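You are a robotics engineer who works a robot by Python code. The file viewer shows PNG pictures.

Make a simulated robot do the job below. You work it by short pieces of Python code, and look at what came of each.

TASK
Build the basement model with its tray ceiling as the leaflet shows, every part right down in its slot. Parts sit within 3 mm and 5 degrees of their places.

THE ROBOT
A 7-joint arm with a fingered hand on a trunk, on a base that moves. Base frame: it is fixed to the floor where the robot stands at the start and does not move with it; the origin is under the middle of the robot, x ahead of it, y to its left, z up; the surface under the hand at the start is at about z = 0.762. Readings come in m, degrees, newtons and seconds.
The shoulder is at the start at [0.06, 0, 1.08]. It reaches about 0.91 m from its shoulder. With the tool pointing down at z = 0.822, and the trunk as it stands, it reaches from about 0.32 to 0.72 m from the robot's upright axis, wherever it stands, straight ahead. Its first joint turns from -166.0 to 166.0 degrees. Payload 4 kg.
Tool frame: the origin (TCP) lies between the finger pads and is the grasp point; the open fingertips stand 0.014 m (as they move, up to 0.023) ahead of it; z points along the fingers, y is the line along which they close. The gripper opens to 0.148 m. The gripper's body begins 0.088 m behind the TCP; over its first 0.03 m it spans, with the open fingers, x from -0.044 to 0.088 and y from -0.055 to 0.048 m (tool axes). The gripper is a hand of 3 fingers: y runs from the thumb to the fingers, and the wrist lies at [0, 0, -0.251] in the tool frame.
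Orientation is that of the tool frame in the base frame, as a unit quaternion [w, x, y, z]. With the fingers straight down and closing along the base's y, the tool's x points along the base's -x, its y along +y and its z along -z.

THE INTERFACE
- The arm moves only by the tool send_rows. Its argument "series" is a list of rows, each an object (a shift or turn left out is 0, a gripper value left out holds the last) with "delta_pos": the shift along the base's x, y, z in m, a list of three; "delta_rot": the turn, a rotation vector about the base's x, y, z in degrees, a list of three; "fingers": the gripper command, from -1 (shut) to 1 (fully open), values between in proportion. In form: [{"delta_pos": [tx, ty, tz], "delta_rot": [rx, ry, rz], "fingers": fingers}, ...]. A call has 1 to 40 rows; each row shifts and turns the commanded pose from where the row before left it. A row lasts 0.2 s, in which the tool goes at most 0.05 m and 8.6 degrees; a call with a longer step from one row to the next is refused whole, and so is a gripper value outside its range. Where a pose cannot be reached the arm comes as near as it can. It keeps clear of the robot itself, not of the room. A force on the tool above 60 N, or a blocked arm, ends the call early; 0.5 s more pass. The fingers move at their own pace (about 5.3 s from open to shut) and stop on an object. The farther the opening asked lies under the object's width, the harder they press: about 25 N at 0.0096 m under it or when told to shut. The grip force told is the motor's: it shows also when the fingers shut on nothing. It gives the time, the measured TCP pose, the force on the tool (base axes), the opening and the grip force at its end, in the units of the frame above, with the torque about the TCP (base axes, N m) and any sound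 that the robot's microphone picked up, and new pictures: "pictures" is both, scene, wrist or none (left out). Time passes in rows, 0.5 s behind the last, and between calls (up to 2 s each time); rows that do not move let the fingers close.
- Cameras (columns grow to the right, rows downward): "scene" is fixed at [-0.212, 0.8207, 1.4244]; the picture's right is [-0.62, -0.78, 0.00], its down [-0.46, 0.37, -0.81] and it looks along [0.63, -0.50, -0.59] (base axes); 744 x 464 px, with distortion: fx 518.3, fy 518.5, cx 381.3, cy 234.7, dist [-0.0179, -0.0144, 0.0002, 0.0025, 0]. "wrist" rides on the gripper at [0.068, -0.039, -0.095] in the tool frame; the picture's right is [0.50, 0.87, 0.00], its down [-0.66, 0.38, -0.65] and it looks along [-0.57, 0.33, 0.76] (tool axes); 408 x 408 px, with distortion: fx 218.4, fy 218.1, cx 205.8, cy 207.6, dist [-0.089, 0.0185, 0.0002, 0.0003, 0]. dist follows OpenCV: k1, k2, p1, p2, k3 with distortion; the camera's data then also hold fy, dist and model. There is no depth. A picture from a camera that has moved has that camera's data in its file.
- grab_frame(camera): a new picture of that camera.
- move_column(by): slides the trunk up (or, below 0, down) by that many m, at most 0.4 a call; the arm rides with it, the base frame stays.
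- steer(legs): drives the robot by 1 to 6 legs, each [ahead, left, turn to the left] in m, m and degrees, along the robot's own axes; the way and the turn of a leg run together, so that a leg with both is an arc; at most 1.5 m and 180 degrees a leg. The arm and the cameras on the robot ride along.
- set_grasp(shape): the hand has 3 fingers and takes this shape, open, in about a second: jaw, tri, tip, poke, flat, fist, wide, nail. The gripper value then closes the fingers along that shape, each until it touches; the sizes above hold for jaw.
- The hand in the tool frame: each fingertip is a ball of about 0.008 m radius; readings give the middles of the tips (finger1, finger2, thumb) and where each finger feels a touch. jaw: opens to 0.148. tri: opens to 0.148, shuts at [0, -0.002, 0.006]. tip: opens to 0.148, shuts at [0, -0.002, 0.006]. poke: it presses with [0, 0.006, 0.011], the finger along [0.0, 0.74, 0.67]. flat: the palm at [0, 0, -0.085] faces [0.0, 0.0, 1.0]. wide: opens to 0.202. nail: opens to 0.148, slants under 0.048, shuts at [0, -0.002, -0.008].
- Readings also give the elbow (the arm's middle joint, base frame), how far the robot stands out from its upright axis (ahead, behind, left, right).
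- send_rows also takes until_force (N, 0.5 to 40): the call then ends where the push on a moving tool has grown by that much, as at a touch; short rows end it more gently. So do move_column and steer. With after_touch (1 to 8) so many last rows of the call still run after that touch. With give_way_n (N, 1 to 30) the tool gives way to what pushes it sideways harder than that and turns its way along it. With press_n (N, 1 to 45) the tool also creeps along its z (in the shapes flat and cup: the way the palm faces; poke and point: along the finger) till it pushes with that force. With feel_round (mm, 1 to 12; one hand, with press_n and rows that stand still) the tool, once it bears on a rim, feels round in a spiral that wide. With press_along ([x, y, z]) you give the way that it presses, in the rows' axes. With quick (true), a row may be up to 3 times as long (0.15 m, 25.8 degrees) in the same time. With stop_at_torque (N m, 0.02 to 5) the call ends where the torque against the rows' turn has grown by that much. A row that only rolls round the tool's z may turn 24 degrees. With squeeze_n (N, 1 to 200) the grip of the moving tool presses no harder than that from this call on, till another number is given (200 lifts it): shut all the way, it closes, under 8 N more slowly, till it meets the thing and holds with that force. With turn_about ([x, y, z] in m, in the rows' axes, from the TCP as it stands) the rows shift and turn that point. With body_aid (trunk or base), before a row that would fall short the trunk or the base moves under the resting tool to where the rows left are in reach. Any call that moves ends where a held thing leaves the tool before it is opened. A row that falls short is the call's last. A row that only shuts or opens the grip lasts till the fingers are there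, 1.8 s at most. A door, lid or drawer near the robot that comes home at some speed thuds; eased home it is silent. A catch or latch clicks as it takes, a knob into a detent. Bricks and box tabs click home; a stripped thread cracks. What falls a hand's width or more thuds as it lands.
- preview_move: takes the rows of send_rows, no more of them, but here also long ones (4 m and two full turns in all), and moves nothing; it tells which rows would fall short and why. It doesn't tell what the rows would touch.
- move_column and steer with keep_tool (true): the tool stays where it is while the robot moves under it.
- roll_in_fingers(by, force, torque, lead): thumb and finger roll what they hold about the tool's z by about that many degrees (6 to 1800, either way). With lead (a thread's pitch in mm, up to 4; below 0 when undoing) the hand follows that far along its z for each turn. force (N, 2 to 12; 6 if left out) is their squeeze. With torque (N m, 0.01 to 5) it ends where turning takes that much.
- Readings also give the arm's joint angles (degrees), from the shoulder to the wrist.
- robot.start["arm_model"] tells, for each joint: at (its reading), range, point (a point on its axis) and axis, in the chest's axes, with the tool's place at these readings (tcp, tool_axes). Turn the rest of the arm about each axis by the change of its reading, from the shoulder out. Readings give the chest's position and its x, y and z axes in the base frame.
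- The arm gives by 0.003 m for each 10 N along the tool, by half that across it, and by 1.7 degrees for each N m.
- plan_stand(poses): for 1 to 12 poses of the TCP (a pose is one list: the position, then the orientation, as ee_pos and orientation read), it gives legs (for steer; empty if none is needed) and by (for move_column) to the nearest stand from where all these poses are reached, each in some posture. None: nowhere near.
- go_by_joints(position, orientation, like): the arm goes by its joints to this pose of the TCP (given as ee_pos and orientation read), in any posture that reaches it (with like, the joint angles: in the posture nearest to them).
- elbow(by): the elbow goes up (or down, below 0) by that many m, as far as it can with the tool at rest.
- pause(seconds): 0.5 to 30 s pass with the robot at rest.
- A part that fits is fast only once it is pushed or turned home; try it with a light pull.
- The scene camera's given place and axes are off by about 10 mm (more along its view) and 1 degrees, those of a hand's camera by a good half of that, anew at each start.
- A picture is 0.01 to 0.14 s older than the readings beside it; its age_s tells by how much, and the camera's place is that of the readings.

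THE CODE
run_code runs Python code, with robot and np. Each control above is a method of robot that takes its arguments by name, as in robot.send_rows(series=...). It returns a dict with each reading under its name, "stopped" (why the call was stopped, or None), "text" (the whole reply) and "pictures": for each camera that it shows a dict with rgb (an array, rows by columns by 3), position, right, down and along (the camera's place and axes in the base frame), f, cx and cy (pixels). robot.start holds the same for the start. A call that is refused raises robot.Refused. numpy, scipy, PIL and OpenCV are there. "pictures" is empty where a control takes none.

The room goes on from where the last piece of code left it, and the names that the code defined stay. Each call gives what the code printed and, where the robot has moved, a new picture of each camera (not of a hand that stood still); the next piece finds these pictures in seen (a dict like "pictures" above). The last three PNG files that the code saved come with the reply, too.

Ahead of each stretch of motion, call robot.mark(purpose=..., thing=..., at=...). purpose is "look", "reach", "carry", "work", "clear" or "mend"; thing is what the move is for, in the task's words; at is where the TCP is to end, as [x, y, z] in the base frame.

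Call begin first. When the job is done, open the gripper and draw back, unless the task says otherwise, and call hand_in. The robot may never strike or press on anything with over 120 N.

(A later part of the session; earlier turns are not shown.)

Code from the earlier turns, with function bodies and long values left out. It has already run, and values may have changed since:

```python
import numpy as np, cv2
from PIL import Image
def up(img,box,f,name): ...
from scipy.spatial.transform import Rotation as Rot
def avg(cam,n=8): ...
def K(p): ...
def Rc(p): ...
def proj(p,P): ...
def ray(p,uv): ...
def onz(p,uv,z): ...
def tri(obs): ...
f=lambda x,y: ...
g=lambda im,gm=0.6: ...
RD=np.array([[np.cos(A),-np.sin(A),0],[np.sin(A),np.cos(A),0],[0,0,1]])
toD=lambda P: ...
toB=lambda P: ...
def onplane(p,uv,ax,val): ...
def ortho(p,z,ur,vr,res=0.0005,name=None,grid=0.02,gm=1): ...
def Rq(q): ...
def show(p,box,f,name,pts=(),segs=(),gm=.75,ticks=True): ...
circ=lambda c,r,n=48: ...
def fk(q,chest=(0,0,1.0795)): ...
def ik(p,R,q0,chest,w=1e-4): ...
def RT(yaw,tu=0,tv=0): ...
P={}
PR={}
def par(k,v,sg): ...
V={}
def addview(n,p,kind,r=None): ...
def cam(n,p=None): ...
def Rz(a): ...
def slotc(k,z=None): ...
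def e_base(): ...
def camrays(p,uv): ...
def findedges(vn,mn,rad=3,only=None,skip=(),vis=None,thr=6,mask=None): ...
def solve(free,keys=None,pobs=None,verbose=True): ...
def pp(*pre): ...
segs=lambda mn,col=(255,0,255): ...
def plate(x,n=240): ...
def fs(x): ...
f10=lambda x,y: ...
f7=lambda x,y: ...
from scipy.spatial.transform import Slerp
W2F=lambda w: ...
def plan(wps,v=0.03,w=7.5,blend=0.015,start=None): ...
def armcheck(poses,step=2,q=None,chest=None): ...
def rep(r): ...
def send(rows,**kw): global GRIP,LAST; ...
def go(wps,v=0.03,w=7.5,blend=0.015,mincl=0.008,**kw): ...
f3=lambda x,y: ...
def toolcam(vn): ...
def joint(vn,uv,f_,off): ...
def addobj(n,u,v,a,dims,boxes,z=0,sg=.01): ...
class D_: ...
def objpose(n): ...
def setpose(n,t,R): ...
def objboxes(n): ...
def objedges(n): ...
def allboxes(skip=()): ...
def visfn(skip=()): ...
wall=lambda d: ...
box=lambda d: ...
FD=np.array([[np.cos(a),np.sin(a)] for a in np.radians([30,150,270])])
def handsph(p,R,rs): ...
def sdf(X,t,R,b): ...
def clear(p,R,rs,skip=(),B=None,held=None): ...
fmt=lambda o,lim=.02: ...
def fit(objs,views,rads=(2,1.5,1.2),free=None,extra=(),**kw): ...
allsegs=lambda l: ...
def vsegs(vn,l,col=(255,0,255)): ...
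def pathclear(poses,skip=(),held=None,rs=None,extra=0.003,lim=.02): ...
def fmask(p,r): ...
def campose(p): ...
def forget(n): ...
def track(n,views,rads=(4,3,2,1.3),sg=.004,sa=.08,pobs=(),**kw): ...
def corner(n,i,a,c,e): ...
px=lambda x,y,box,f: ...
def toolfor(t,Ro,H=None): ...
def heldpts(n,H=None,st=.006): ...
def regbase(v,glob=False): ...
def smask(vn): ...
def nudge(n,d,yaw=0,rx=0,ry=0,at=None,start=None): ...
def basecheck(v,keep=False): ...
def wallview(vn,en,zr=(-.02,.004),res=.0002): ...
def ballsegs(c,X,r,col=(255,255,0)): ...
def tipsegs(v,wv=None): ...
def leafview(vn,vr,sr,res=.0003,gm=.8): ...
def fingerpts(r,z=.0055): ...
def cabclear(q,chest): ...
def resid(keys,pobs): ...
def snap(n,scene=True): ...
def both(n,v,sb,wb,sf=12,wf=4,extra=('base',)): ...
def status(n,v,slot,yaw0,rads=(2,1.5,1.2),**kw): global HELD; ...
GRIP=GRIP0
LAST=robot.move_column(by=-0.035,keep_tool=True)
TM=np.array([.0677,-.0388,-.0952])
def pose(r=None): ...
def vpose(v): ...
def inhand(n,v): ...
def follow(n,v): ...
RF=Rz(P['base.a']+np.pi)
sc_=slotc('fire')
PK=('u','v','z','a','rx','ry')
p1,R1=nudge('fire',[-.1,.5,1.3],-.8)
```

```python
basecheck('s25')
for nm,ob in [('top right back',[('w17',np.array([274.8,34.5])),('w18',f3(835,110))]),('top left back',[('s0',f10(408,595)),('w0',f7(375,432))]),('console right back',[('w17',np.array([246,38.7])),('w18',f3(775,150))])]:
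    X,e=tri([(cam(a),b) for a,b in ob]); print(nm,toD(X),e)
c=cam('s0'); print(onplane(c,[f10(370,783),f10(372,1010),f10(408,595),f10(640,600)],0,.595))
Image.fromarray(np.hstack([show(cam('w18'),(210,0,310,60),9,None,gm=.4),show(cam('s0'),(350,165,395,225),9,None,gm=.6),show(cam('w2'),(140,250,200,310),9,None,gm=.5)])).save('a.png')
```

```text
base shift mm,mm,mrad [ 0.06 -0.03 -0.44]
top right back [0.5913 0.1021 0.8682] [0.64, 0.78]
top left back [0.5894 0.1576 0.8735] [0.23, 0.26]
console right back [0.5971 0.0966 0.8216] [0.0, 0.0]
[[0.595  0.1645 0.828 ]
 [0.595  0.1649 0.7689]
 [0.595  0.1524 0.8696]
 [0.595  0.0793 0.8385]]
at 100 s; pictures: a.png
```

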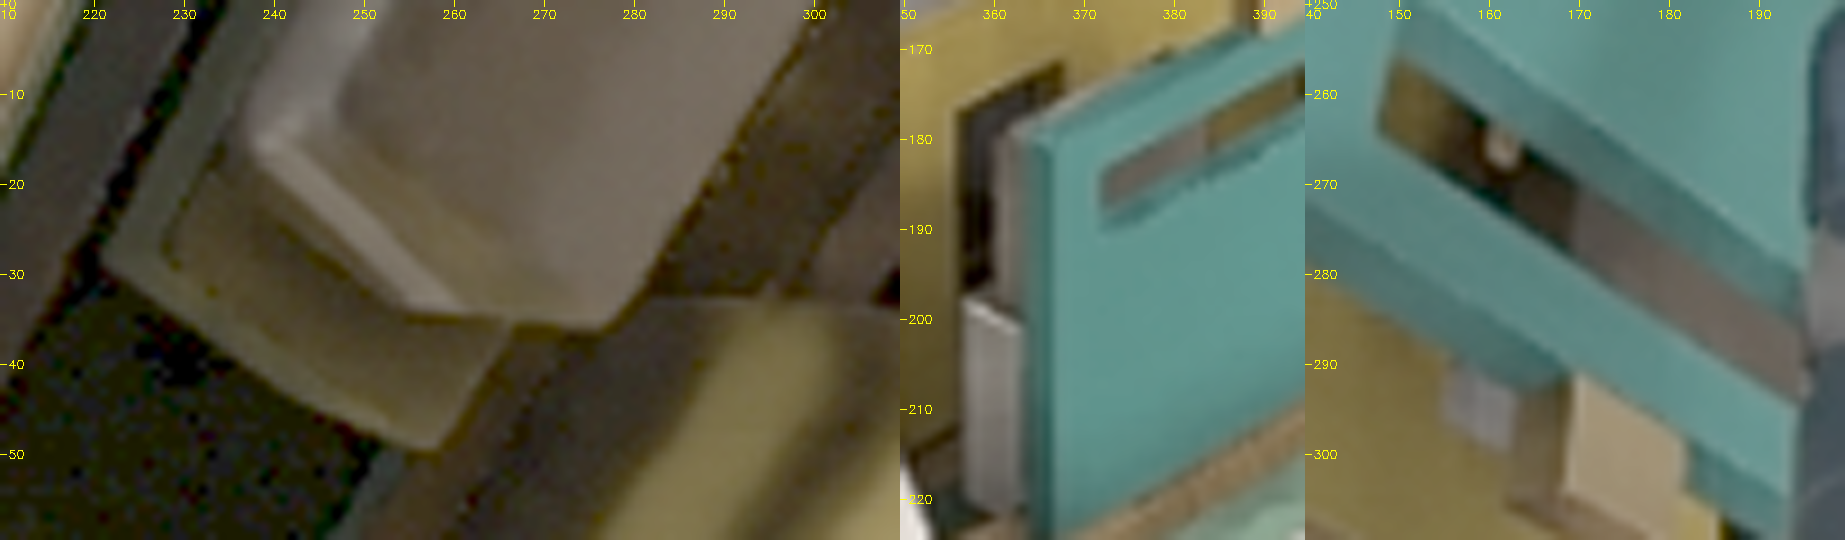

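```python
def setp(n,**kw):
    for k,v in kw.items(): P[n+'.'+k]=v; PR[n+'.'+k]=(v,PR[n+'.'+k][1])
setp('tv',u=.5875,v=.1305,x=.0195,y=.0695,h=.055,t=.009,o=.004,y2=.056,H=.1)
t,Ro=objpose('tv'); Rg=RT(-89.4,12); pc=t+Ro@[-P['tv.x']/2+P['tv.o']+P['tv.t']/2,0,P['tv.H']-.008]; pg=pc-Rg@[0,.019,.0055]
for r_ in (.046,.038): print(fmt(clear(pg,Rg,r_)))
p0,R0=pose(); GRIP0=GRIP; GRIP=.126
wps=[(p0+[0,0,.027],R0),((.48,.2,.912),RT(50,0),.11),((.49,.14,.912),RT(-20,6),.085),((.525,.135,.917),RT(-85,20),.076),(pg+[-.001,0.002,.05],RT(-89.4,20),.076),(pg+[-.001,0,.03],RT(-89.4,14),.076)]
rows,poses=plan(wps,blend=.008); ok=pathclear(poses,extra=0)>.002; armcheck(poses); GRIP=GRIP0
if ok:
    robot.mark(purpose='clear',thing='fireplace',at=toB(p0+[0,0,.027]).tolist())
    send([{'fingers':W2F(.126)}])
    robot.mark(purpose='reach',thing='TV unit',at=toB(pg).tolist())
    go(wps,blend=.008,mincl=.006); snap('w26'); print(wps[-1][0],pose()[0])
    show(cam('w26'),(0,0,408,408),3,'b.png',(),vsegs('w26',['yel','tv','teal']),gm=.5)
```

```text
teal:f2 2.6 tv:f2 2.8 yel:f2 8.2
tv:f1 -4.1 teal:f2 -0.6 yel:f1 10.7
clear: teal:f2@27 0.9 fire:f2@0 1.8 leaf:th@0 10.3 room:body@7 10.5 yel:f2@28 10.8 tv:f1@28 17.4
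rows 29 cabinet clearance mm [10  8  7  6  5  6  6  7  7  9 12 15 18 17 21] ik err 0.0 q [-24.  24.   0.  76.  -4.  67.  17.]
at 100 s; pictures: none, as the robot has not moved
```

```python
for tu in (0,3,6,9):
    Rg=RT(-89.4,tu); pg=pc-Rg@[0,.019,.0055]; print(tu,[fmt(clear(pg,Rg,r_)) for r_ in (.045,.038)])
Rg=RT(-89.4,4); pg=pc-Rg@[0,.019,.0055]
GRIP0=GRIP; GRIP=.126
wps=[(p0+[-.028,0,.014],R0),((.448,.135,.90),RT(80,2),.12),((.47,.11,.905),RT(-10,8),.085),((.52,.125,.917),RT(-85,20),.074),(pg+[.004,0,.045],RT(-89.4,20),.074),(pg+[.003,0,.027],RT(-89.4,10),.074)]
rows,poses=plan(wps,blend=.008); ok=pathclear(poses[1:],extra=0)>.0015; ok&=armcheck(poses)>.008; GRIP=GRIP0
if ok:
    robot.mark(purpose='clear',thing='fireplace',at=toB(wps[0][0]).tolist())
    send([{'fingers':W2F(.126)}])
    robot.mark(purpose='reach',thing='TV unit',at=toB(pg).tolist())
    go(wps,blend=.008,mincl=.006); snap('w26'); print(wps[-1][0],pose()[0])
    show(cam('w26'),(0,0,408,408),3,'b.png',(),vsegs('w26',['yel','tv','teal']),gm=.5)
```

```text
0 ['tv:f2 2.0 yel:f2 3.4 teal:f2 6.6', 'tv:f1 -4.1 teal:f2 3.1 yel:f2 3.5']
3 ['tv:f2 2.0 yel:f2 4.8 teal:f2 6.6', 'tv:f1 -4.1 teal:f2 3.1 yel:f2 5.6']
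6 ['tv:f2 2.0 teal:f2 5.9 yel:f2 6.3', 'tv:f1 -4.1 teal:f2 3.1 yel:f2 7.6']
9 ['tv:f2 2.0 teal:f2 4.1 yel:f2 7.4', 'tv:f1 -4.1 teal:f2 1.3 yel:f2 9.6']
clear: fire:f2@0 0.6 teal:f2@29 3.0 yel:f2@31 6.0 tv:f1@31 15.3 leaf:th@0 16.3 room:body@21 19.0
rows 33 cabinet clearance mm [21 20 21 20 20 20 19 19 19 18 18 18 19 20 16 17 19] ik err 0.0 q [-23.  28.   0.  69.  -3.  73.  15.]
at 100 s; pictures: none, as the robot has not moved
```

```python
GRIP0=GRIP; GRIP=.133; wps[1]=(wps[1][0],wps[1][1],.125)
rows,poses=plan(wps,blend=.008); ok=pathclear(poses,extra=0)>.002; GRIP=GRIP0
if ok:
    robot.mark(purpose='clear',thing='fireplace',at=toB(wps[0][0]).tolist())
    send([{'fingers':W2F(.133)}])
    robot.mark(purpose='reach',thing='TV unit',at=toB(pg).tolist())
    go(wps,blend=.008,mincl=.006); snap('w26'); print(wps[-1][0],pose()[0])
    show(cam('w26'),(0,0,408,408),3,'b.png',(),vsegs('w26',['yel','tv','teal']),gm=.5)
```

```text
clear: teal:f2@30 3.0 fire:f2@0 4.0 yel:f2@32 6.0 leaf:th@0 8.7 tv:f1@32 15.3 room:body@22 19.0
t 101.2 stop: None | pos [477.5 262.4 886.4] yaw 89.4 zaxis [-0.0195  0.0043 -0.9998] F [-0.1  1.4  3.6] T [ 0.02  0.19 -0.05] w 0.13 grip 0.1
   tips [[55.4, 38.3, 8.0], [-54.1, 40.6, 8.0], [0.7, -73.9, 5.8]] q [-40.1, 29.8, -2.8, 67.0, 2.2, 84.0, -150.1] chest z 0.8652 cab 29
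    ['mean force: [0.24, 0.51, 4.16]', 'touch: [[0.0513, 0.0385, 0.0083], [-0.0491, 0.0405, 0.0079], -]', "joints allow a turn about the tool's z of: [350.0, -30.0]"]
rows 33 cabinet clearance mm [21 20 21 20 20 20 19 19 19 18 18 18 19 20 16 17 19] ik err 0.0 q [-23.  28.   0.  69.  -3.  73.  15.]
t 108.2 stop: None | pos [569.4 128.8 893.9] yaw -89.4 zaxis [ 0.1665 -0.0024 -0.986 ] F [0.8 0.4 0.2] T [ 0.02  0.02 -0.01] w 0.0736 grip 0.1
   tips [[39.5, 22.3, 6.5], [-38.4, 22.1, 6.0], [0.3, -44.5, 6.0]] q [-37.7, 29.2, -23.4, 69.5, 9.8, 74.0, 7.4] chest z 0.8652 cab 21
    ["joints allow a turn about the tool's z of: [180.0, -190.0]"]
[0.5699 0.1303 0.8947] [0.5705 0.13   0.8931]
at 108 s; pictures: scene, wrist, b.png
```

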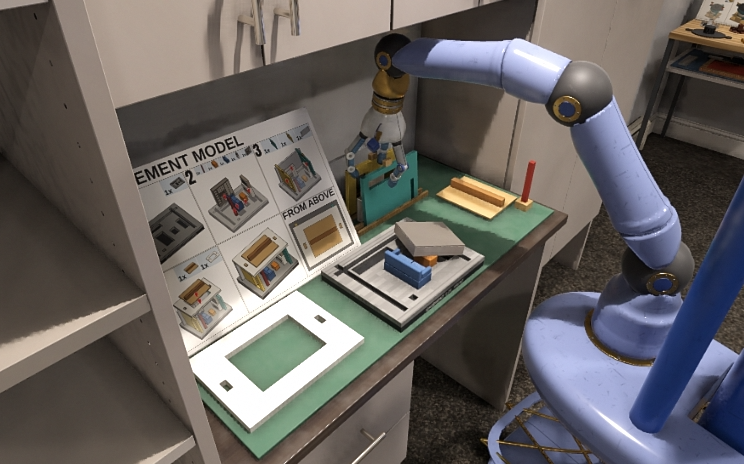

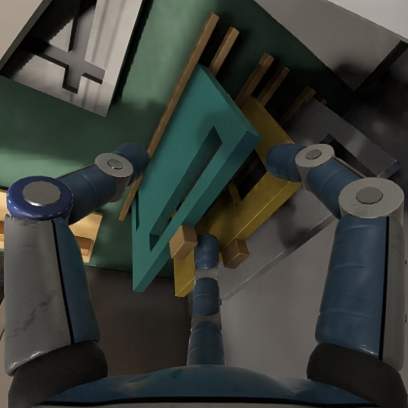

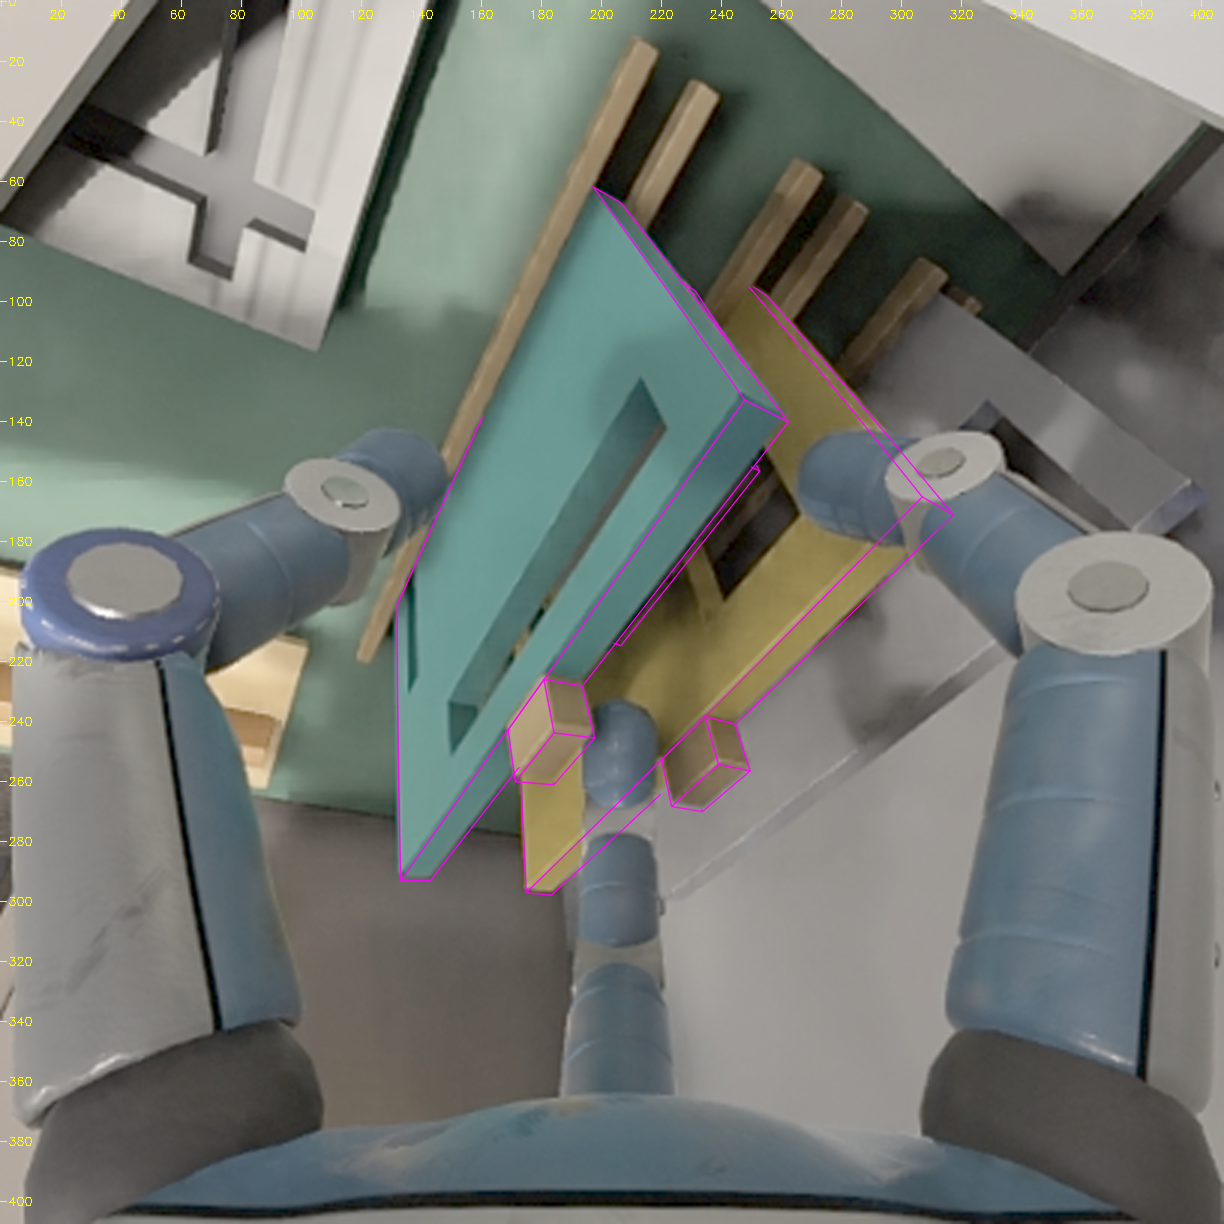

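```python
basecheck('s26')
show(cam('s26'),(380,205,480,295),12,'a.png',(),vsegs('s26',['sofa']),gm=.8)
show(cam('w26'),(0,0,90,90),8,'b.png',gm=.8);
```

```text
base shift mm,mm,mrad [ 0.21 -0.14  0.66]
at 108 s; pictures: a.png, b.png
```

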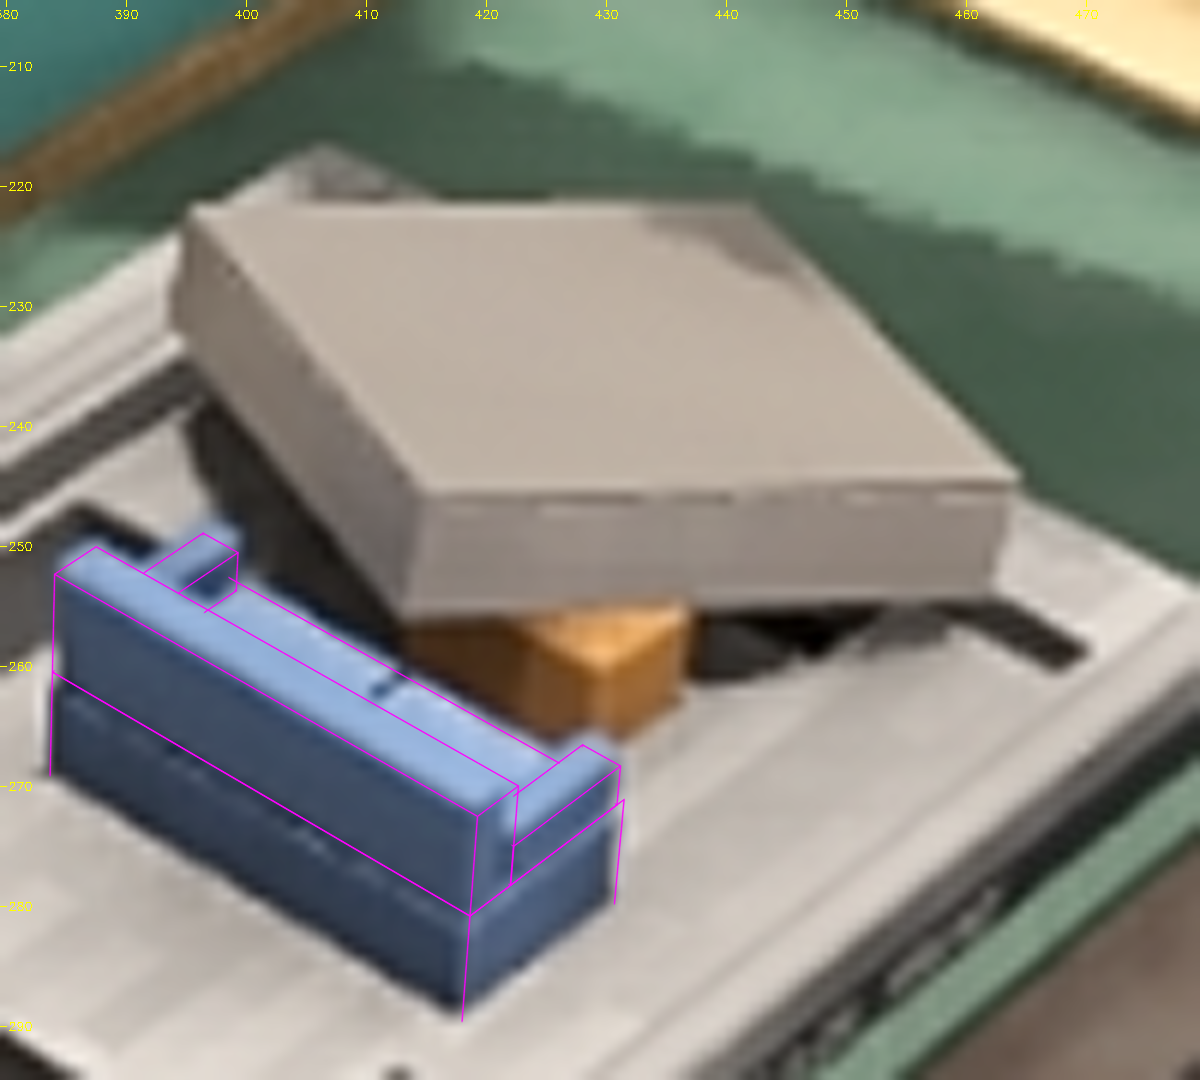

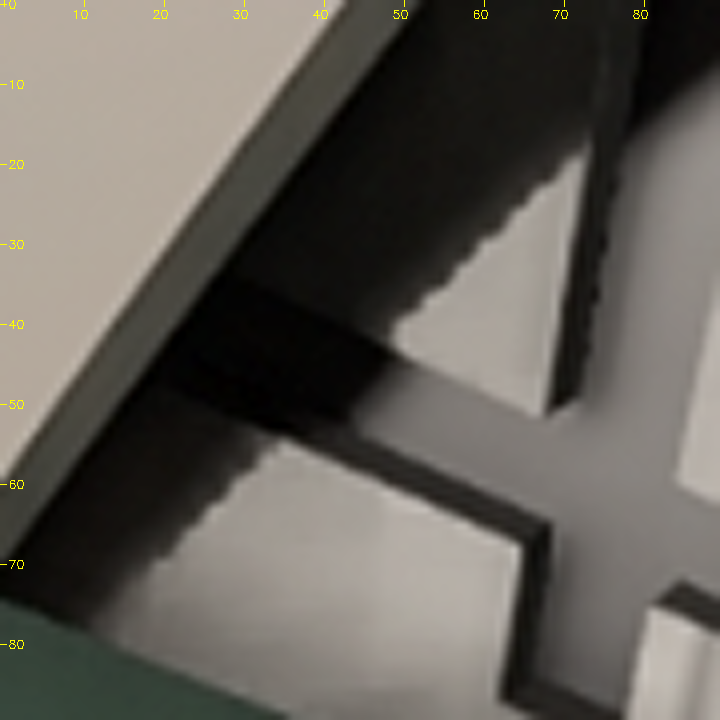

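```python
cs_=[((0,0,1),425,487),((0,1,1),1018,478),((0,0,0),190,203),((0,1,0),748,202),((1,0,1),402,623),((1,1,1),990,598),((1,0,0),168,322)]
b=objboxes('fire')[0]; c=cam('s26')
ob=np.array([[b[a],b[2+e],b[4+h]] for (a,e,h),_,_ in cs_]); im=np.array([px(x,y,(380,205),12) for _,x,y in cs_])
_,rv,tv_=cv2.solvePnP(ob,im,K(c),np.array(c['dist']),flags=cv2.SOLVEPNP_SQPNP)
Rw=RD.T@Rc(c).T; setpose('fire',toD(c['position'])+Rw@tv_.ravel(),Rw@cv2.Rodrigues(rv)[0]); print(objpose('fire'))
low=lambda:min(corner('fire',0,a,e,h)()[2] for a in (0,1) for e in (0,1) for h in (0,1))
print(low()); t,Ro=objpose('fire'); d=t-toD(c['position']); setpose('fire',t+d*(0.792-low())/d[2],Ro)
track('fire',['s26'],(2,1.5),sg=.003); track('fire',['s26','w26'],(6,4,2,1.2),sg=.01)
for a in (0,1):
    for e in (0,1):
        for h in (0,1): print((a,e,h),corner('fire',0,a,e,h)())
print(objpose('fire')[1])
both(['fire'],'26',(380,205,480,295),(0,0,90,90),8,8)
```

```text
(array([0.4351, 0.1488, 0.8237]), array([[-0.0517, -0.4992, -0.865 ],
       [ 0.2264, -0.8494,  0.4767],
       [-0.9727, -0.1712,  0.157 ]]))
0.8046811704903742
n 56 median px 0.24188531663292998
fire pos [443.2 137.8 814.3] yaw,rx,ry [142.14 -12.71  80.5 ] sd [1.33 1.81 1.5  0.38 0.5  0.25]
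n 76 median px 0.2564188421098181
fire pos [442.7 137.9 814.5] yaw,rx,ry [142.1  -12.55  80.39] sd [0.25 0.33 0.29 0.33 0.42 0.19]
(0, 0, 0) [0.4684 0.1786 0.8326]
(0, 0, 1) [0.377  0.2293 0.8485]
(0, 1, 0) [0.4182 0.0929 0.8172]
(0, 1, 1) [0.3268 0.1436 0.8331]
(1, 0, 0) [0.4673 0.183  0.8117]
(1, 0, 1) [0.3759 0.2337 0.8275]
(1, 1, 0) [0.417  0.0973 0.7963]
(1, 1, 1) [0.3256 0.148  0.8122]
[[-0.0549 -0.4997 -0.8645]
 [ 0.2069 -0.8527  0.4797]
 [-0.9768 -0.1525  0.1502]]
at 108 s; pictures: a.png
```

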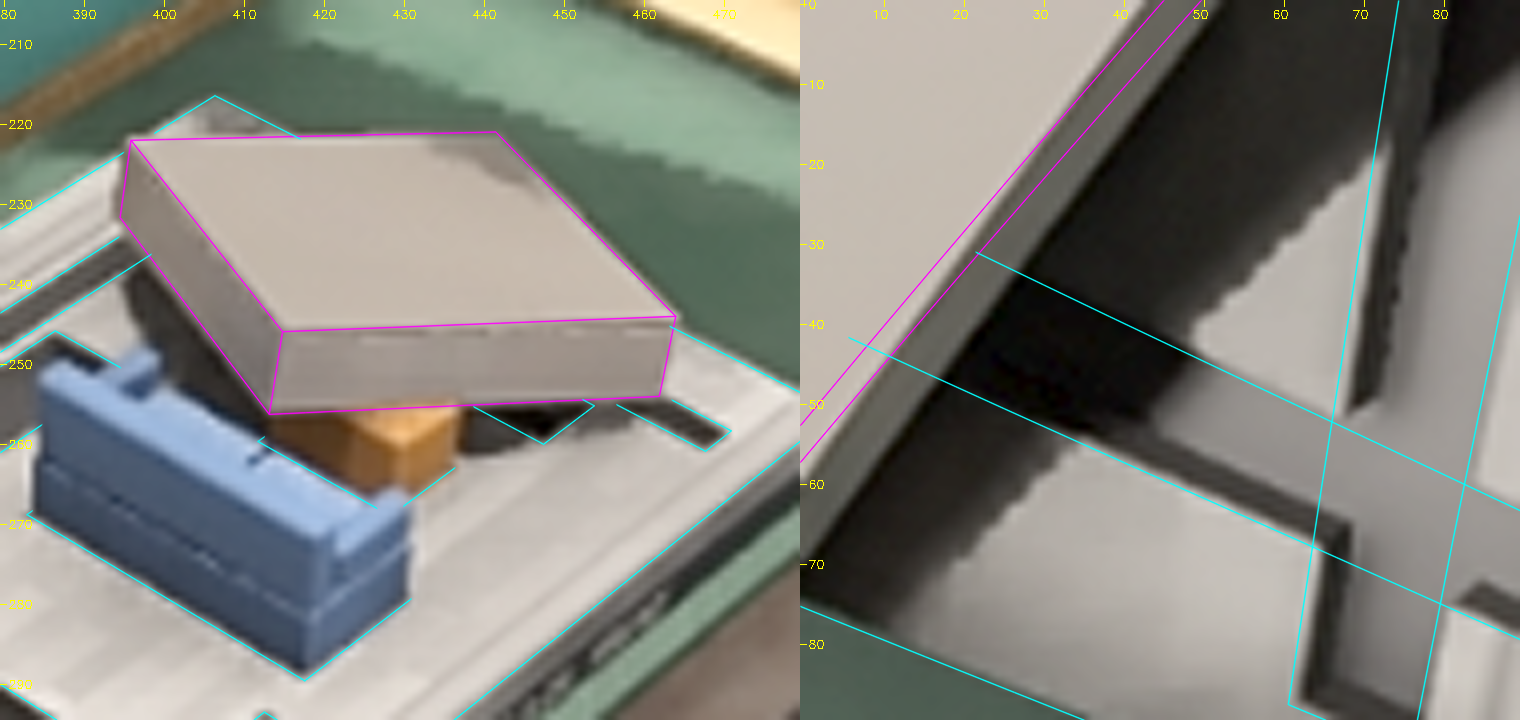

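```python
t,Ro=objpose('fire')
def pairgrasp(t,Ro,zc,r,yaw,pitch,xo=0):
    "pinch on the y faces; yaw: tool yaw in the part's frame; pitch>0 leans the wrist to the part's -x"
    Rl=Rot.from_euler('y',-pitch,degrees=True).as_matrix()@RT(yaw); R=Ro@Rl
    hd=[np.degrees(np.arctan2(*(RT(yaw)@np.r_[d,0])[[1,0]]))%180 for d in FD]; i=int(np.argmin([min(h,180-h) for h in hd]))
    return t+Ro@[xo,0,zc]-R@np.r_[-FD[i]*r/2,.0055],R
for yaw in (30,-210,-90):
  for pitch in (0,10,20,30,45):
    pg,Rg=pairgrasp(t,Ro,.0957,.064,yaw,pitch,-.001)
    H=(Rg.T@(t-pg),Rg.T@Ro); pe,Re=toolfor(slotc('fire')-[0,0,.01],RF,H)
    qe,e2=ik(toB(pe),RD@Re,np.array([-38,30,0,66,0,84,33-(yaw+180 if yaw<0 else yaw-180)-90.]),np.array(LAST['chest position']))
    q,e=ik(toB(pg),RD@Rg,qe,np.array(LAST['chest position']))
    print(yaw,pitch,np.round(pg,3),fmt(clear(pg,Rg,.073,skip=('fire',))),np.round(q),'%.1f'%(e*1e3),'| place',fmt(clear(pe,Re,.073,skip=('fire',))),np.round(qe),'%.1f'%(e2*1e3))
```

```text
30 0 [0.357 0.18  0.862] sofa:th -2.7 plate:f2 11.9 [-144.   71.  -88.  134.  -19.   32.  172.] 0.0 | place leaf:f1 5.3 [-39.  30.   0.  67.  -0.  83.  90.] 0.0
30 10 [0.362 0.177 0.861] sofa:th 2.4 plate:f2 12.1 [-144.   57.  -90.  134.  -26.   32.  172.] 0.0 | place leaf:f1 -2.3 [-36.  39.   0.  53.   5.  96.  88.] 0.0
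30 20 [0.367 0.174 0.86 ] sofa:th 5.8 plate:f2 12.4 [-146.   41.  -93.  134.  -33.   35.  172.] 0.0 | place leaf:f1 -7.0 [-35.  50.   0.  36.   9. 111.  88.] 0.0
30 30 [0.371 0.172 0.858] sofa:th 8.5 plate:f2 12.8 [-150.   25.  -96.  132.  -39.   39.  172.] 0.0 | place leaf:f1 -10.2 [-27.  54.  20.  36.  -0. 115.  94.] 20.7
30 45 [0.378 0.169 0.853] sofa:th 10.2 plate:f2 13.7 [-53.  -4.   3. 128. -46.  49. 170.] 0.0 | place leaf:body -34.7 plate:f1 18.2 [-19.  56.  33.  44.  -0. 115.  99.] 58.6
-210 0 [0.357 0.18  0.862] sofa:f1 -2.7 room:cam 7.0 plate:th 11.9 [-78.  19.   1. 134. -78.  87. 102.] 0.0 | place leaf:f2 5.3 [-39.  30.   0.  67.  -0.  83. -30.] 0.0
-210 10 [0.362 0.177 0.861] sofa:f1 2.4 plate:th 12.1 [-75.  12.   1. 134. -76.  78.  94.] 0.0 | place leaf:f2 -2.3 [-36.  39.   0.  53.   5.  96. -32.] 0.0
-210 20 [0.367 0.174 0.86 ] sofa:f1 5.8 plate:th 12.4 [-70.   5.   1. 134. -71.  69.  85.] 0.0 | place leaf:f2 -7.0 [-35.  50.   0.  36.   9. 111. -32.] 0.0
-210 30 [0.371 0.172 0.858] sofa:f1 8.5 plate:th 12.8 [-64.   0.   2. 132. -64.  60.  73.] 0.0 | place leaf:f2 -10.2 [-27.  54.  20.  36.  -0. 115. -26.] 20.7
-210 45 [0.378 0.169 0.853] sofa:f1 10.2 plate:th 13.7 [-53.  -4.   3. 128. -46.  49.  50.] 0.0 | place leaf:body -34.7 plate:f2 18.2 [-19.  56.  33.  44.  -0. 115. -21.] 58.6
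-90 0 [0.357 0.18  0.862] sofa:f2 -2.7 plate:f1 11.9 [-78.  19.   1. 134. -78.  87. -18.] 0.0 | place leaf:th 5.3 [ -39.   30.    0.   67.   -0.   83. -150.] 0.0
-90 10 [0.362 0.177 0.861] sofa:f2 2.4 plate:f1 12.1 [-75.  12.   1. 134. -76.  78. -26.] 0.0 | place leaf:th -2.3 [ -36.   39.    0.   53.    5.   96. -152.] 0.0
-90 20 [0.367 0.174 0.86 ] sofa:f2 5.8 plate:f1 12.4 [-70.   5.   1. 134. -71.  69. -35.] 0.0 | place leaf:th -7.0 [ -35.   50.    0.   36.    9.  111. -152.] 0.0
-90 30 [0.371 0.172 0.858] sofa:f2 8.5 plate:f1 12.8 [-64.   0.   2. 132. -64.  60. -47.] 0.0 | place leaf:th -10.2 [ -27.   54.   20.   36.   -0.  115. -146.] 20.7
-90 45 [0.378 0.169 0.853] sofa:f2 10.2 plate:f1 13.7 [-53.  -4.   3. 128. -46.  49. -70.] 0.0 | place leaf:body -34.7 teal:cam 5.7 plate:th 18.2 yel:cam 18.9 [ -19.   56.   33.   44.   -0.  115. -141.] 58.6
at 108 s; pictures: none, as the robot has not moved
```

```python
pg,Rg=pairgrasp(t,Ro,.0945,.064,-210,16,-.001); p0,R0=pose()
mid=lambda a,b,f_:Slerp([0,1],Rot.from_matrix([a,b]))(f_).as_matrix()
Ra=RT(-89.4,22)
wps=[(p0+[0,0,.021],Ra),((.515,.135,.918),mid(Ra,Rg,.1),.08),((.42,.16,.915),mid(Ra,Rg,.6),.125),(pg-Ro[:,0]*.035,Rg,.134)]
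rows,poses=plan(wps,v=.02,w=5,blend=.008)
if pathclear(poses,extra=0)>.002:
    robot.mark(purpose='mend',thing='fireplace',at=toB(pg).tolist())
    go(wps,v=.02,w=5,blend=.008); snap('w27'); print(wps[-1][0],pose()[0]); regbase('w27')
    track('fire',['s26','w27'],(5,3,2,1.2),sg=.005)
    both(['fire'],'27',(380,170,520,295),(0,0,408,408),6,2)
```

```text
clear: yel:f2@0 5.4 teal:f2@1 6.2 tv:f1@0 14.4 fire:th@16 15.5
rows 18 cabinet clearance mm [ 16  19  31  62 102 151 204 247 262 262] ik err 0.0 q [-72.   2.   0. 133. -72.  73.  82.]
t 112.2 stop: None | pos [367.  166.4 896.4] yaw -44.9 zaxis [ 0.8186 -0.4009 -0.4114] F [ 0.7 -0.1  0.2] T [-0.01  0.02 -0.05] w 0.135 grip 0.0
   tips [[66.0, 38.1, 5.5], [-64.7, 38.0, 6.1], [-0.4, -74.8, 6.2]] q [-79.9, 1.6, -7.8, 133.2, -71.9, 73.1, 81.7] chest z 0.8654 cab 265
    ["joints allow a turn about the tool's z of: [90.0, -250.0]"]
[0.3678 0.1675 0.8948] [0.3679 0.1668 0.8959]
w27.tx 0.3±0.2; w27.rx -0.5±1.3; w27.ty -0.1±0.2; w27.ry -0.8±1.2; w27.tz -0.1±0.2; w27.rz 1.9±1.0
n 116 median px 0.30984687268664135
fire pos [443.7 139.6 815. ] yaw,rx,ry [143.74 -13.62  81.31] sd [0.28 0.45 0.18 0.32 0.2  0.12]
at 112 s; pictures: scene, wrist, a.png
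```

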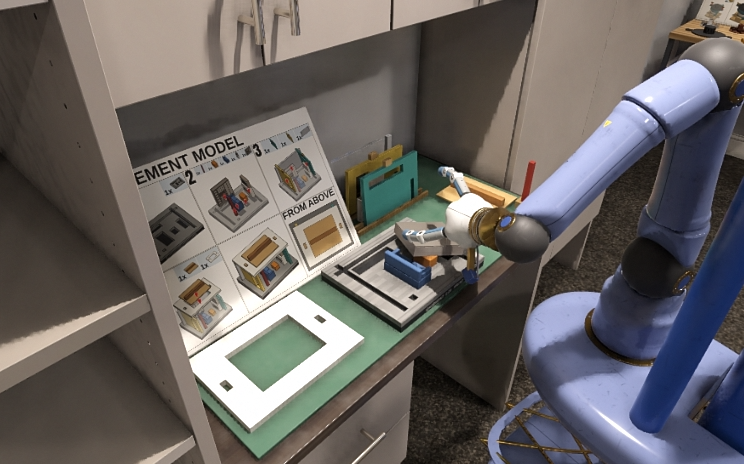

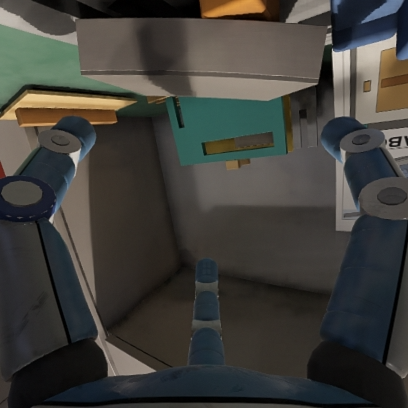

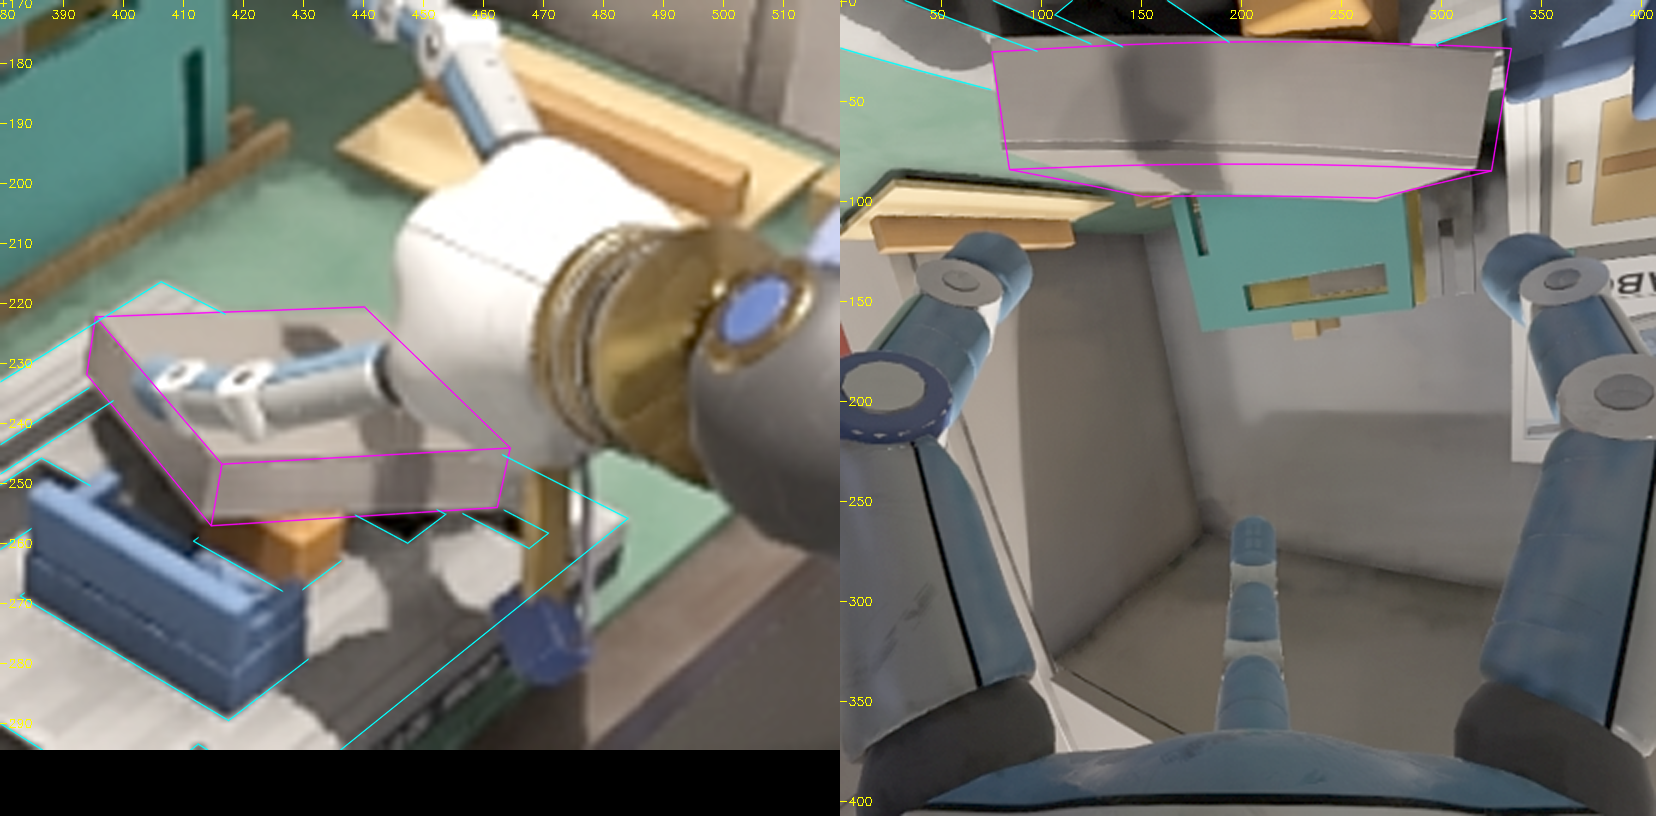

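```python
po=[('w27',corner('fire',0,*k),np.array(uv)-.25,1.0) for k,uv in [((1,1,1),(74.5,18)),((0,1,1),(82,74.5)),((1,0,1),(326,25.5)),((0,0,1),(318.5,83.5)),((0,1,0),(151,96.5)),((0,0,0),(268.5,100.5))]]+[('s26',corner('fire',0,*k),px(x,y,(380,205),12),.5) for k,x,y in cs_]
track('fire',['s26','w27'],(1.5,1.2),sg=.01,pobs=[(a,b,c_,d*4) for a,b,c_,d in po])
fit(['fire'],['s26','w27'],(1.5,1.2),free=['fire.'+k for k in PK+('x','y','h')]); forget('fire'); pp('fire')
c=cam('w27'); print(onplane(c,[(180,266.3),(108.3,333.8),(104,339)],1,-.1965),onplane(c,[(180,266.3),(330,293)],0,.729))
a=show(cam('s26'),(380,205,480,295),8,None,(),vsegs('s26',['fire'])); b=show(c,(48,0,408,360),2,None,(),vsegs('w27',['fire','teal'])); Image.fromarray(np.hstack([a,b])).save('a.png')
```

```text
n 121 median px 0.29122687433339167
fire pos [446.6 138.6 814.2] yaw,rx,ry [143.26 -16.28  81.84] sd [0.26 0.46 0.17 0.32 0.2  0.11]
n 138 median px 0.1018361274750839
fire.u 444.2±0.6; fire.v 137.4±0.4; fire.a 2479.0±4.3; fire.z 42.4±0.2; fire.rx -287.4±3.0; fire.ry 1437.5±2.3; fire.x 21.9±0.2; fire.y 105.4±0.4; fire.h 99.9±0.7
[[ 0.7267 -0.1965  1.2198]
 [ 0.4476 -0.1965  1.2303]
 [ 0.4348 -0.1965  1.2333]] [[ 0.729  -0.1986  1.2216]
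 [ 0.729   0.2276  1.2205]]
at 112 s; pictures: a.png
```

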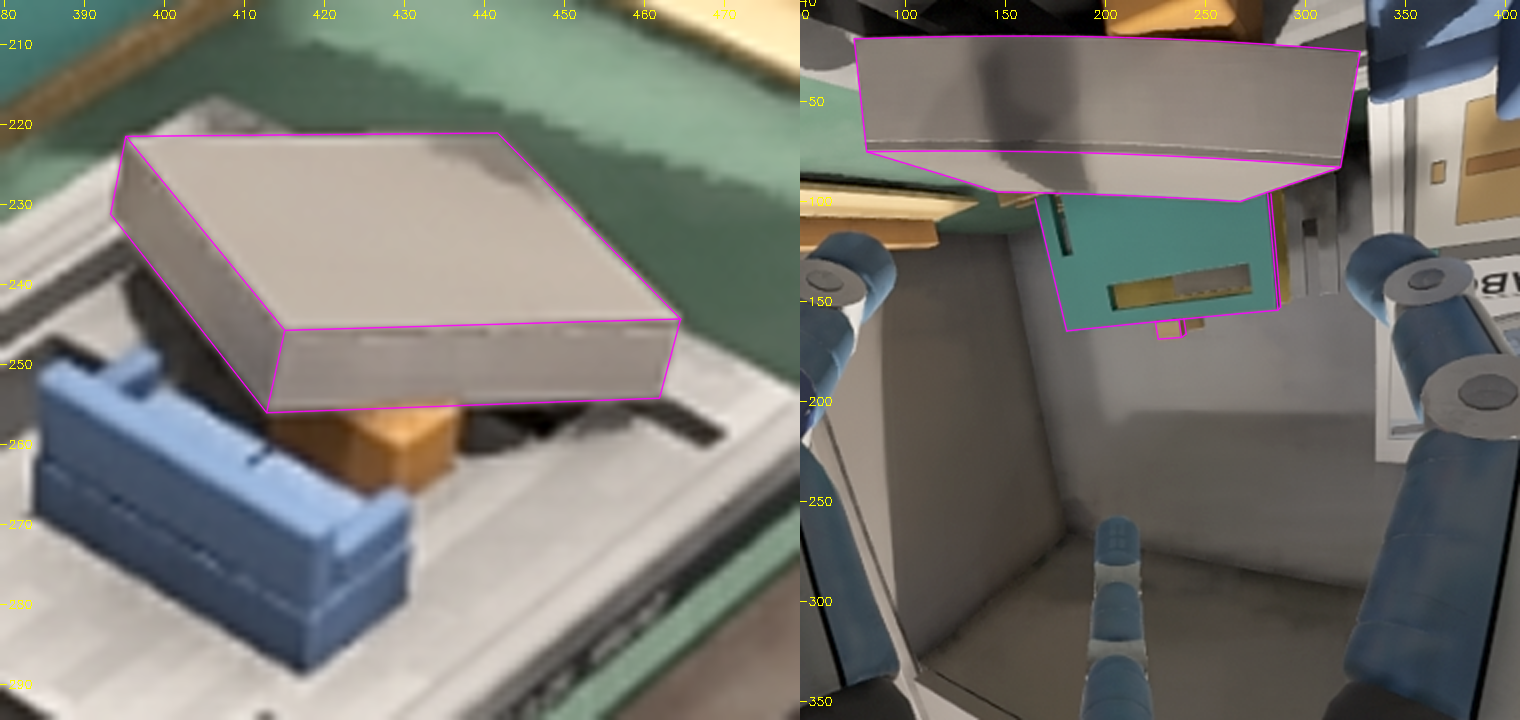

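```python
FIRE_LIE=objpose('fire'); bL=objboxes('fire')[0].copy()
def faceview(vn,o,a,b,W=1000,Hh=240,enh=True):
    c=cam(vn); X=o+np.linspace(-.05,1.05,W)[None,:,None]*a+np.linspace(-.15,1.15,Hh)[:,None,None]*b
    uv=proj(c,toB(X.reshape(-1,3))).reshape(Hh,W,2).astype(np.float32); im=cv2.remap(c['rgb'],uv[...,0],uv[...,1],cv2.INTER_CUBIC).astype(np.float32)
    if enh: im=128+ (im/ (cv2.GaussianBlur(im,(0,0),25)+1)-1)*700
    return np.clip(im,0,255).astype(np.uint8)
C=lambda a,e,h:corner('fire',0,a,e,h)()
addview('w27b',avg('wrist',16),'W',LAST)
for k in 'xyz': P['w27b.t'+k]=P['w27.t'+k]; P['w27b.r'+k]=P['w27.r'+k]
ims=[faceview('w27b',C(0,0,1),C(0,1,1)-C(0,0,1),C(1,0,1)-C(0,0,1)),faceview('s26',C(0,0,0),C(0,0,1)-C(0,0,0),C(1,0,1)-C(0,0,1)),faceview('w26',C(0,0,0),C(0,1,0)-C(0,0,0),C(1,0,1)-C(0,0,1)),
 faceview('w12',np.array([.6289,-.0275,.7715]),np.array([0,0,.1053]),np.array([.0216,0,0])),faceview('w21',np.array([.4672,.2138,.8021]),np.array([-.0055,-.0006,.1053]),np.array([-.0216,-.0004,-.001]))]
Image.fromarray(np.vstack(ims)).save('a.png')
for a in (0,1):
    for e in (0,1):
        for h in (0,1): print((a,e,h),C(a,e,h))
```

```text
(0, 0, 0) [0.4684 0.1807 0.8348]
(0, 0, 1) [0.3796 0.2252 0.8453]
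(0, 1, 0) [0.4201 0.0893 0.8143]
(0, 1, 1) [0.3313 0.1338 0.8247]
(1, 0, 0) [0.4683 0.1855 0.8135]
(1, 0, 1) [0.3795 0.2301 0.8239]
(1, 1, 0) [0.42   0.0941 0.7929]
(1, 1, 1) [0.3312 0.1387 0.8034]
at 112 s; pictures: a.png
```

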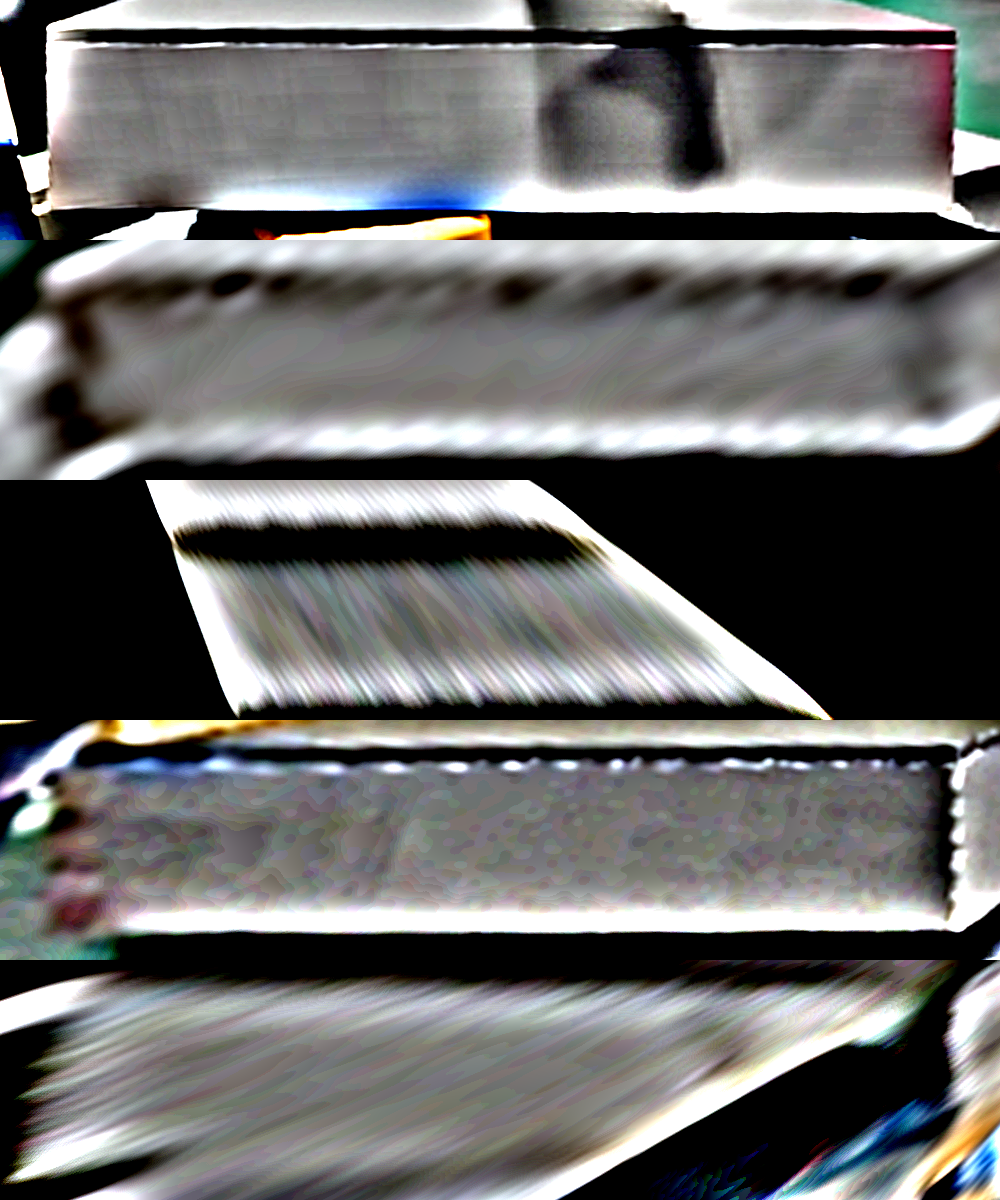

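```python
p0,R0=pose(); ax=np.cross(R0[:,2],[0,0,1]); ax/=np.linalg.norm(ax)
R1=Rot.from_rotvec(ax*np.radians(24)).as_matrix()@R0; p1=p0+[-.012,.003,-.016]
rows,poses=plan([(p1,R1)],v=.015,w=4); print(p1+R1@TM,R1[:,2])
if pathclear(poses,extra=0)>.005:
    robot.mark(purpose='look',thing='fireplace',at=toB(p1).tolist())
    go([(p1,R1)],v=.015,w=4); snap('w28'); V['w28']['p']=avg('wrist',16)
    show(cam('w28'),(40,0,370,160),5,'a.png',gm=.45)
```

```text
[0.2758 0.2236 0.8035] [ 0.8985 -0.4389 -0.0045]
clear: fire:f1@7 3.6 room:cam@7 9.3 sofa:f1@7 12.4 plate:cam@7 13.6
at 112 s; pictures: none, as the robot has not moved
```

```python
p1=p0+[-.021,.008,-.015]
rows,poses=plan([(p1,R1)],v=.015,w=4); print(p1+R1@TM,R1[:,2])
if pathclear(poses,extra=0)>.005:
    robot.mark(purpose='look',thing='fireplace',at=toB(p1).tolist())
    go([(p1,R1)],v=.015,w=4); snap('w28'); V['w28']['p']=avg('wrist',16)
    show(cam('w28'),(40,0,370,160),5,'a.png',gm=.45)
```

```text
[0.2668 0.2286 0.8045] [ 0.8985 -0.4389 -0.0045]
clear: fire:f1@7 5.4 room:cam@7 10.3 sofa:f1@7 12.0
rows 8 cabinet clearance mm [266 272 273 271 271] ik err 0.0 q [-80.  20.  -0. 138. -82.  93. 108.]
t 114.2 stop: None | pos [344.  174.8 880.9] yaw -26.3 zaxis [ 0.8983 -0.4394 -0.0059] F [-0.1  0.3  0. ] T [ 0.    0.03 -0.01] w 0.1357 grip 0.0
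   tips [[66.0, 38.1, 5.5], [-64.7, 38.0, 6.1], [-0.4, -74.8, 6.2]] q [-88.1, 19.9, -8.0, 138.4, -80.9, 90.4, 107.9] chest z 0.8646 cab 286
    ["joints allow a turn about the tool's z of: [60.0, -280.0]"]
at 114 s; pictures: scene, wrist, a.png
```

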